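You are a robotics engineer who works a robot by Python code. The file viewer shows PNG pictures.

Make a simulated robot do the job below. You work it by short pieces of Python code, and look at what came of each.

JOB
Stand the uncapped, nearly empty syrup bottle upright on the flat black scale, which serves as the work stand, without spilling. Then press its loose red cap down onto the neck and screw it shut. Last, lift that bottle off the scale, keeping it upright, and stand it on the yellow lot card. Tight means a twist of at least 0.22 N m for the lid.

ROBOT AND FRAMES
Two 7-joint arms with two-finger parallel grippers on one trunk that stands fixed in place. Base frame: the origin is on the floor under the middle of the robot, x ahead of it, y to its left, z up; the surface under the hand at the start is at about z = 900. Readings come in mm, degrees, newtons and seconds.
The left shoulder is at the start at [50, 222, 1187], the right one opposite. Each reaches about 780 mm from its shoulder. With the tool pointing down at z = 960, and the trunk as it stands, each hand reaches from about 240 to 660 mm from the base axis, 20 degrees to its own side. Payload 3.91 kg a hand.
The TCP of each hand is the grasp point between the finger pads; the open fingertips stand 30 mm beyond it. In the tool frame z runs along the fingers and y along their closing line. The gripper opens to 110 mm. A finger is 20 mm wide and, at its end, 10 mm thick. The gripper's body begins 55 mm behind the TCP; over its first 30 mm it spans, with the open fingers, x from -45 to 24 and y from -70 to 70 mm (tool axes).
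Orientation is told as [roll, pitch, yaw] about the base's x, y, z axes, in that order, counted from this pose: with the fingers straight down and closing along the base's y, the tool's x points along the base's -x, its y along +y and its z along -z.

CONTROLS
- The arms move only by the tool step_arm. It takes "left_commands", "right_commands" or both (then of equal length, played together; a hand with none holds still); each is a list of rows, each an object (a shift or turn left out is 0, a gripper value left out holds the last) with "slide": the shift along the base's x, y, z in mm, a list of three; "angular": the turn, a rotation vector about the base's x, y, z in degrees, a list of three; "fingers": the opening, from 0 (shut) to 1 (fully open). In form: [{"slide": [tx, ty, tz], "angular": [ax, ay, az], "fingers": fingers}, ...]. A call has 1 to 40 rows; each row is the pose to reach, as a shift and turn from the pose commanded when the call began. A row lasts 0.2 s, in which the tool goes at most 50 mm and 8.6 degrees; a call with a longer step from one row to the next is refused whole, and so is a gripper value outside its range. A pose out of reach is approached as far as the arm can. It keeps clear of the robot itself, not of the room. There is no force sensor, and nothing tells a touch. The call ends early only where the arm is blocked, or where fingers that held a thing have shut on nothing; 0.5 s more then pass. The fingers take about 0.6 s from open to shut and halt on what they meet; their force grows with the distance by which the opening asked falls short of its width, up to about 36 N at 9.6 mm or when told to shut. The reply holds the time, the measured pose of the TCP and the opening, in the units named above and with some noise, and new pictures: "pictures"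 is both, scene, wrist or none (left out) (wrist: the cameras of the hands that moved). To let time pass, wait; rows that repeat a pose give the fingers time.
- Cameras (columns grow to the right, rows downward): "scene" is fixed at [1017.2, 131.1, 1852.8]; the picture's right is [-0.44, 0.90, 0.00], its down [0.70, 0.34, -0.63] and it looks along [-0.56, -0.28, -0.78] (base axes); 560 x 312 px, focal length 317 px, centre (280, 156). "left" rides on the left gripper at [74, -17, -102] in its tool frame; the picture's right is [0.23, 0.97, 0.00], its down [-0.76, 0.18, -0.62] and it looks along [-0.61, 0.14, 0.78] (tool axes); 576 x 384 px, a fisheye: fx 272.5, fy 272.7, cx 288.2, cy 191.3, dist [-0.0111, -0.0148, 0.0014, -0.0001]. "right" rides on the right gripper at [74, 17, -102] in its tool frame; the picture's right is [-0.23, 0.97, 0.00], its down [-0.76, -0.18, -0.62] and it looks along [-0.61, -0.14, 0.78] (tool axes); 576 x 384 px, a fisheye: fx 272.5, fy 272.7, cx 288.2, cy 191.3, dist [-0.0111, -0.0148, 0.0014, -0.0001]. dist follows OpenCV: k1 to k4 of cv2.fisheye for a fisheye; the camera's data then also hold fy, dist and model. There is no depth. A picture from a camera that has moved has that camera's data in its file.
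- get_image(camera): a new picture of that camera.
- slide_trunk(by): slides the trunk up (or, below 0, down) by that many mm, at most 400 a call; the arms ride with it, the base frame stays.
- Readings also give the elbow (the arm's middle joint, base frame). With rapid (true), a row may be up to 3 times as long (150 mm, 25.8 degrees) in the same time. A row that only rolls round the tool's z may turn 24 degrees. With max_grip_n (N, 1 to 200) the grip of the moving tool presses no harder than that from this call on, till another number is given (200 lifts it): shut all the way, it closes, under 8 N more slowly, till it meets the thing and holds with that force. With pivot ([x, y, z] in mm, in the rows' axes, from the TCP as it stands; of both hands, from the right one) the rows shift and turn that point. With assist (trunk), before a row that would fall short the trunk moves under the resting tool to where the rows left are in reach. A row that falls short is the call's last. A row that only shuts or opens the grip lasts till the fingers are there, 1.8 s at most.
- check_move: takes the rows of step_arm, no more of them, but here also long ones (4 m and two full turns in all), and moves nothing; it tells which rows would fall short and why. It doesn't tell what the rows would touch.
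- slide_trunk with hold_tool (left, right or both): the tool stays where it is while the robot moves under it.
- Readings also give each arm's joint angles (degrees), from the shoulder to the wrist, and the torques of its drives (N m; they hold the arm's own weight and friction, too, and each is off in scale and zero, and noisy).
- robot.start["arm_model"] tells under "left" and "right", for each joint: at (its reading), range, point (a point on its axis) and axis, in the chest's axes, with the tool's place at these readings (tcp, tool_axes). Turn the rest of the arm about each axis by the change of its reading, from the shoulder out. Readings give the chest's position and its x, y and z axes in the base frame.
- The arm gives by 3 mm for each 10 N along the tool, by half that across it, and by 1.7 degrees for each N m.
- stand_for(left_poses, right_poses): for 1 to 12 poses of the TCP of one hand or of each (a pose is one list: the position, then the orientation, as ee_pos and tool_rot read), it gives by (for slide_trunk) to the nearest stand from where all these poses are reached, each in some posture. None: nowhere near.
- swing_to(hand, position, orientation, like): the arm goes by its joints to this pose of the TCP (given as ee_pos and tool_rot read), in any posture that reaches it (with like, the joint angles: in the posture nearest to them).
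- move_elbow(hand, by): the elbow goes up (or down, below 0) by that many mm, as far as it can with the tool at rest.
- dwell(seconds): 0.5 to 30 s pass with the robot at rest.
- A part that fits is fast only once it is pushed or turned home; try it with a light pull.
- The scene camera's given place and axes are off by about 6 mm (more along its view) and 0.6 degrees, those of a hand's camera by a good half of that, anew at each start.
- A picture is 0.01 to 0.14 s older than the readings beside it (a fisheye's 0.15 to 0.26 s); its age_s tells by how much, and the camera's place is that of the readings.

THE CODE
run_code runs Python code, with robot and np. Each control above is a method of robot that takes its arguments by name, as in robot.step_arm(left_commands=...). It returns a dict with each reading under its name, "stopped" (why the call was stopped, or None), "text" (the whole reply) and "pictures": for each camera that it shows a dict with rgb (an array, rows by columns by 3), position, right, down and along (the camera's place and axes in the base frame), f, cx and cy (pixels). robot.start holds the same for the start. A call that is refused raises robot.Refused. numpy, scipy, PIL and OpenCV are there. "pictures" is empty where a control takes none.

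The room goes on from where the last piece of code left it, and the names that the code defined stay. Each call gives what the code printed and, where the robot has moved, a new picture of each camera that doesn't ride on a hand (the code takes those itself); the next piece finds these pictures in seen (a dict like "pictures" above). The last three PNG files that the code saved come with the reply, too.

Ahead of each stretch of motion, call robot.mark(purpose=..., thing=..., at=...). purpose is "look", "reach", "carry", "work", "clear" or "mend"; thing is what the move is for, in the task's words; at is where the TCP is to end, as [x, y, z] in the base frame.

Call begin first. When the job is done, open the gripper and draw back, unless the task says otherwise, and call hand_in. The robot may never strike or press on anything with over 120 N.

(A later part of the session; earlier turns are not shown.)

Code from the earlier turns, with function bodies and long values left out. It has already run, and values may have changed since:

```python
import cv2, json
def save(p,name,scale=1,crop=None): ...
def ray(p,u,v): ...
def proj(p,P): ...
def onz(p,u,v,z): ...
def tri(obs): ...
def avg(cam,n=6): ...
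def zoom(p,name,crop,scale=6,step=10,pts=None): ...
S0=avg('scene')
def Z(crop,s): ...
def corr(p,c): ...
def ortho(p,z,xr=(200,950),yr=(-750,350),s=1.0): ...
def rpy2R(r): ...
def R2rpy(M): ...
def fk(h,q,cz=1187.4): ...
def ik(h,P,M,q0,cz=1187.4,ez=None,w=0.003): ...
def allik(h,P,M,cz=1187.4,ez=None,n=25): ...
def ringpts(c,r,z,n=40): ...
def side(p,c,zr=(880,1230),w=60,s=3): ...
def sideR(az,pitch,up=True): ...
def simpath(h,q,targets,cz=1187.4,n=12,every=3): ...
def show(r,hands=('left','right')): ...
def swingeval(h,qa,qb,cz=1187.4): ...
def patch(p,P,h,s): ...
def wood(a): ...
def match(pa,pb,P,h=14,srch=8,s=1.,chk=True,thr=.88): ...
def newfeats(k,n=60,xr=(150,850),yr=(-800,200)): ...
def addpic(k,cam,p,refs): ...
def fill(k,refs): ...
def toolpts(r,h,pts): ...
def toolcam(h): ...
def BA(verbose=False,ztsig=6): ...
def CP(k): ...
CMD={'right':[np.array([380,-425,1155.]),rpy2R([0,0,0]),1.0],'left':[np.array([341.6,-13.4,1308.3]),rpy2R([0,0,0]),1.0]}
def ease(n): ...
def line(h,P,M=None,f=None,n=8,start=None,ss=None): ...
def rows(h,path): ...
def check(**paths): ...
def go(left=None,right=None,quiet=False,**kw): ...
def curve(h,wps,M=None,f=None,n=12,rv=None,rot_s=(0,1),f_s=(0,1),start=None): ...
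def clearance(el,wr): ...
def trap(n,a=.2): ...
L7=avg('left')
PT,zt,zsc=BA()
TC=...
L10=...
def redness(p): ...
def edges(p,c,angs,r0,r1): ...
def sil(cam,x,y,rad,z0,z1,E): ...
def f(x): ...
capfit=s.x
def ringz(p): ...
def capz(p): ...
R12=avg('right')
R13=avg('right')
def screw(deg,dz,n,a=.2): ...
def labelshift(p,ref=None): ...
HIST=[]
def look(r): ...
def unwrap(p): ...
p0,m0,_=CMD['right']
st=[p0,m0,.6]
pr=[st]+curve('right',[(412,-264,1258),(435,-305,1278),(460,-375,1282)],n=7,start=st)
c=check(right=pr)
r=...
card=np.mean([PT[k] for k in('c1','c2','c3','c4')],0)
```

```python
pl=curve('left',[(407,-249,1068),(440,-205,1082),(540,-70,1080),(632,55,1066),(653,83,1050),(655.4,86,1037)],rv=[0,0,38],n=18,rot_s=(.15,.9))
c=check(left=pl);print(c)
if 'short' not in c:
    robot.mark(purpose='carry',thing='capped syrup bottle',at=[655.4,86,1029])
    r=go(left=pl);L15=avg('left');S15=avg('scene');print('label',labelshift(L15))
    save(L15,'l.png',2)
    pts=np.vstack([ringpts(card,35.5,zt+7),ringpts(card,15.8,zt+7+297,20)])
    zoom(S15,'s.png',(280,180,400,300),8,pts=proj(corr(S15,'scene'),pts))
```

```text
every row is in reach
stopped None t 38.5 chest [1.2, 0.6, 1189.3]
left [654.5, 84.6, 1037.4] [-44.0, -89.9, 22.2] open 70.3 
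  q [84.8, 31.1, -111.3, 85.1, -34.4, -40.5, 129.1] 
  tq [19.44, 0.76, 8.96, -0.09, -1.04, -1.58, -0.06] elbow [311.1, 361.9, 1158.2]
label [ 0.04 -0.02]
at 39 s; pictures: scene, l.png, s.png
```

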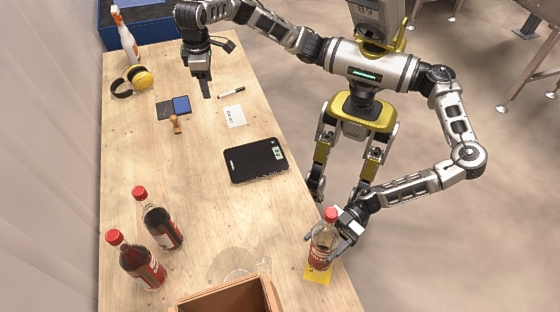

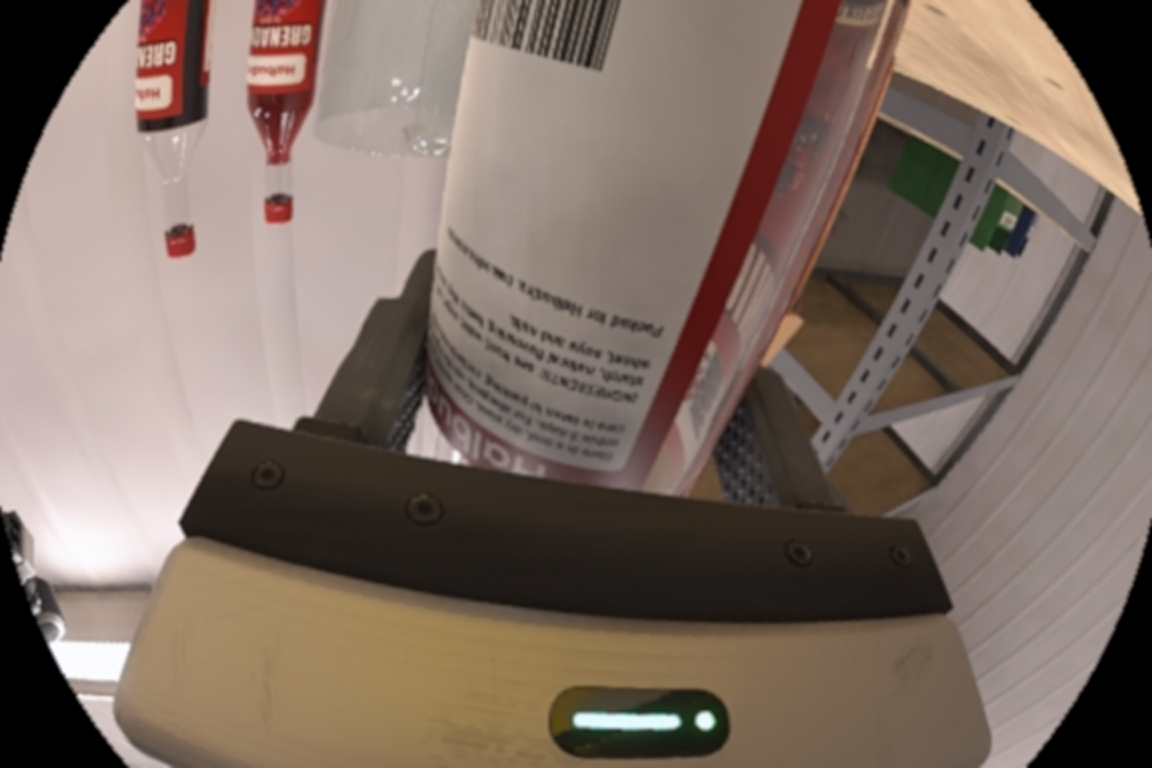

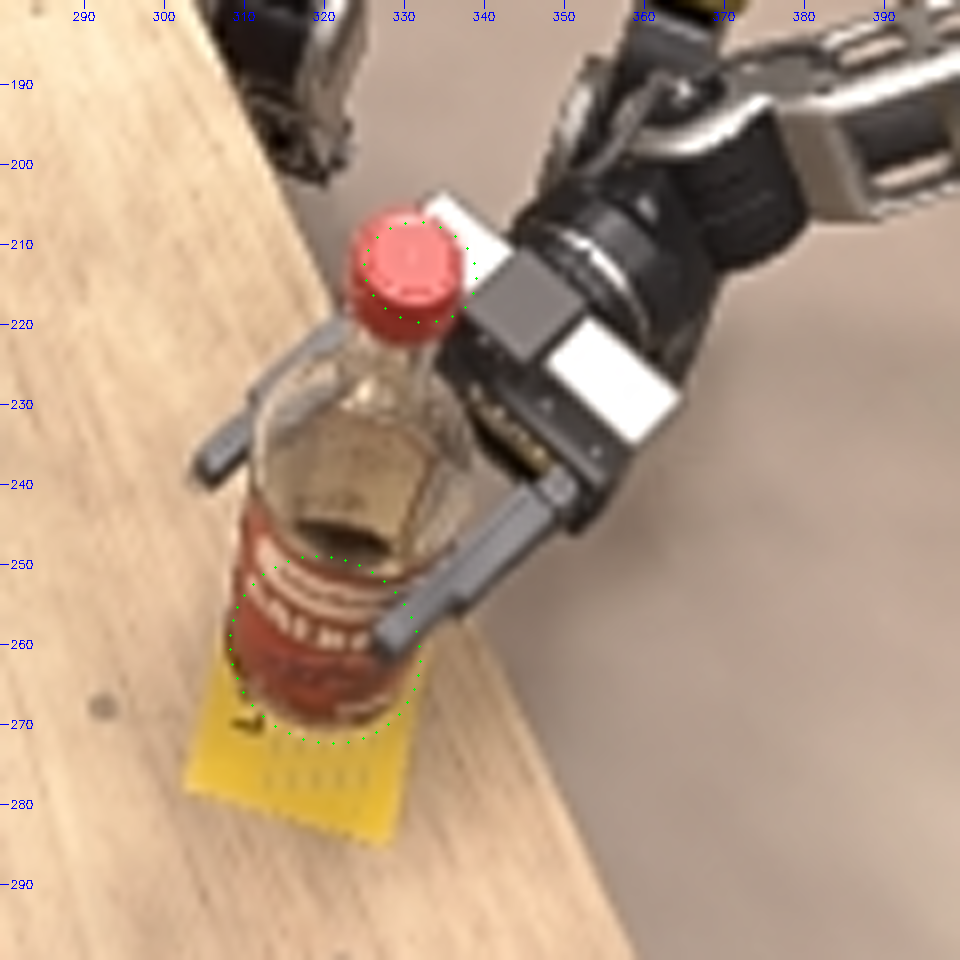

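```python
r=go(left=line('left',[656,87.5,1028.3],n=3));print('label',labelshift(avg('left',3)))
```

```text
stopped None t 39.4 chest [1.2, -0.5, 1188.1]
left [656.0, 86.4, 1031.9] [-120.8, -89.8, 99.1] open 70.3 
  q [83.6, 31.0, -110.7, 84.1, -36.1, -40.3, 130.2] 
  tq [15.71, -0.18, 7.17, -0.26, -0.69, -0.98, -0.1] elbow [312.9, 358.5, 1154.6]
label [0.05 0.01]
at 39 s; pictures: scene
```

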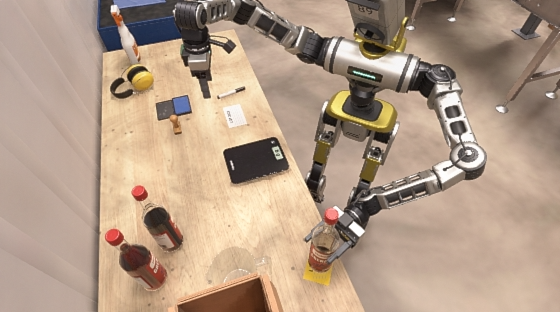

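```python
p0,m0,_=CMD['left'];st=[p0,m0,1.];end=p0-m0[:,2]*140+[0,0,35]
pl=[[p0,m0,.72],st]+line('left',end,n=7,start=st)
c=check(left=pl);print(c)
if 'short' not in c:
    robot.mark(purpose='clear',thing='capped syrup bottle',at=[float(v) for v in end])
    r=go(left=pl);L16=avg('left');S16=avg('scene')
    save(L16['rgb'][::-1,::-1],'l.png',2)
    zoom(S16,'s.png',(280,180,400,300),7,pts=proj(corr(S16,'scene'),ringpts(card,35.5,zt+2)))
    save(np.hstack([S0['rgb'][:,80:380],S16['rgb'][:,80:380]]),'c.png',2.5)
```

```text
every row is in reach
stopped None t 42.7 chest [-0.2, -1.1, 1187.8]
left [526.9, 138.6, 1062.9] [31.8, -89.7, -53.7] open 109.7 
  q [90.6, 53.5, -117.0, 120.8, -32.9, -52.0, 119.2] 
  tq [9.92, -0.33, 5.32, 0.74, -0.6, -0.37, 0.06] elbow [243.2, 449.4, 1182.2]
at 43 s; pictures: scene, l.png, s.png, c.png
```

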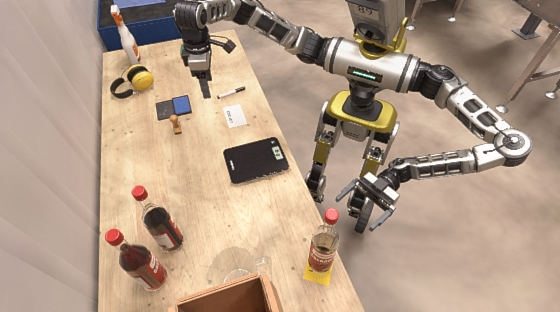

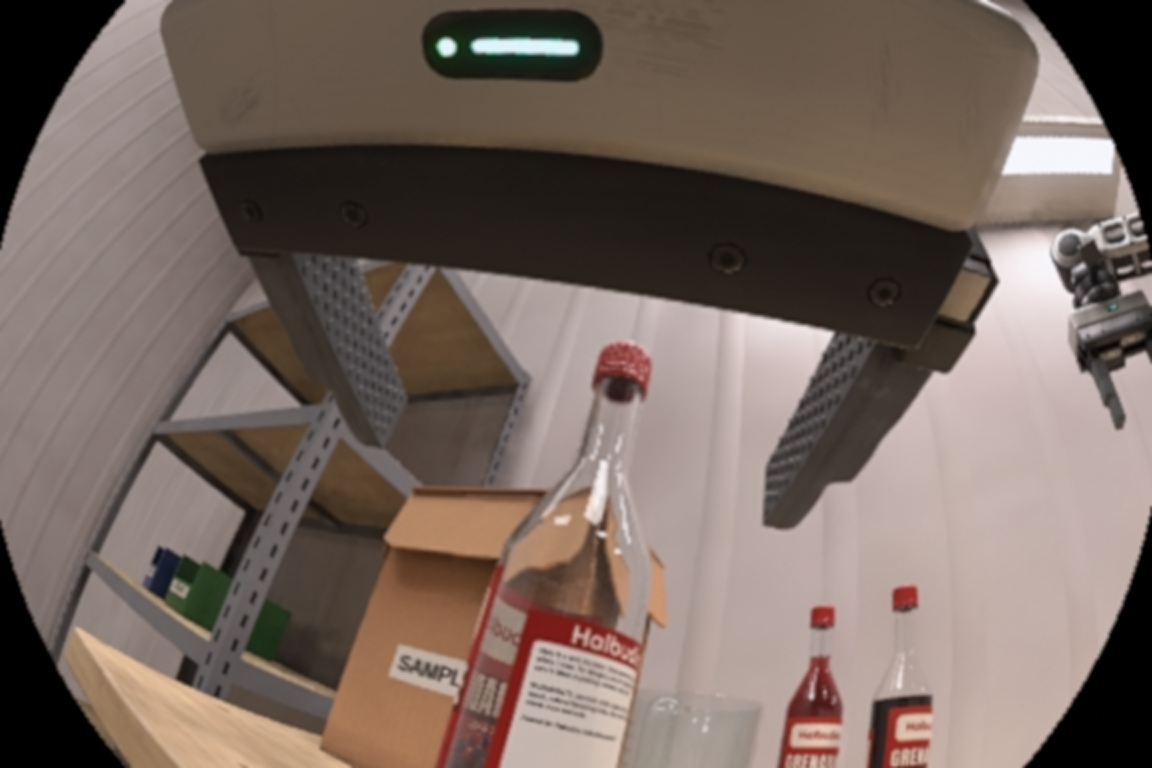

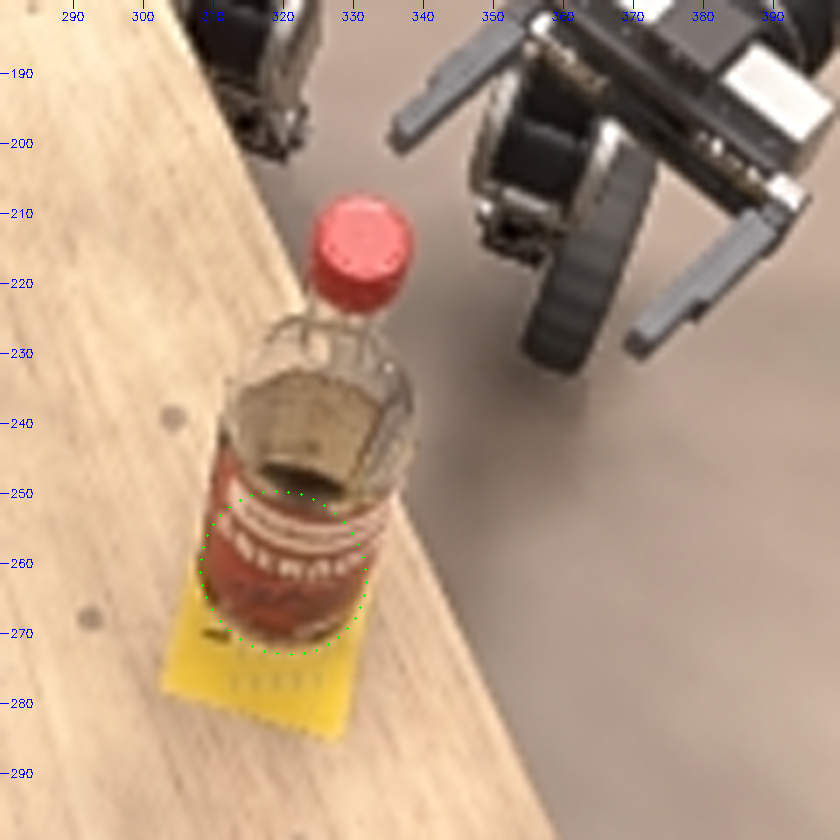

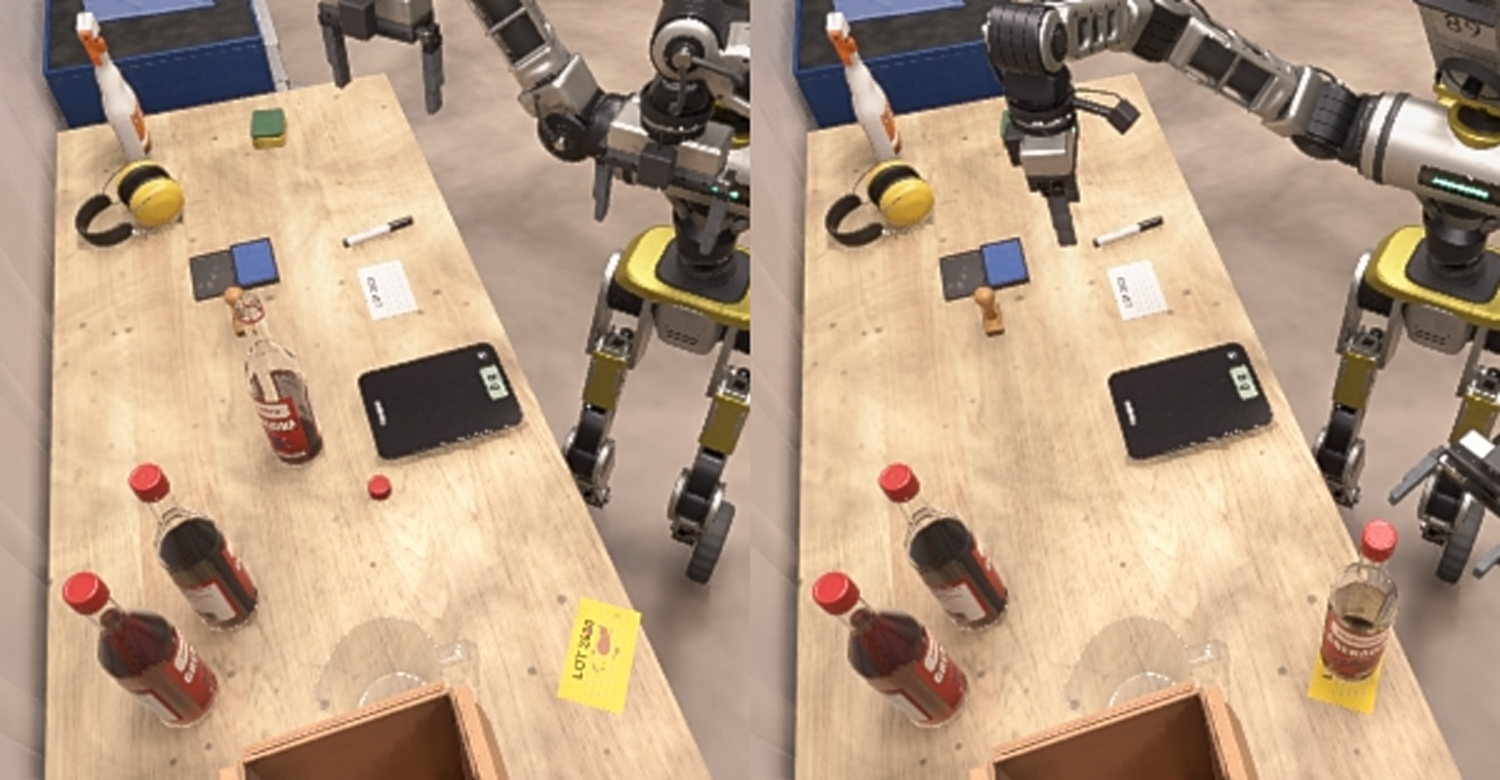

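Request:
hand_in()

```text
Handed in.
```

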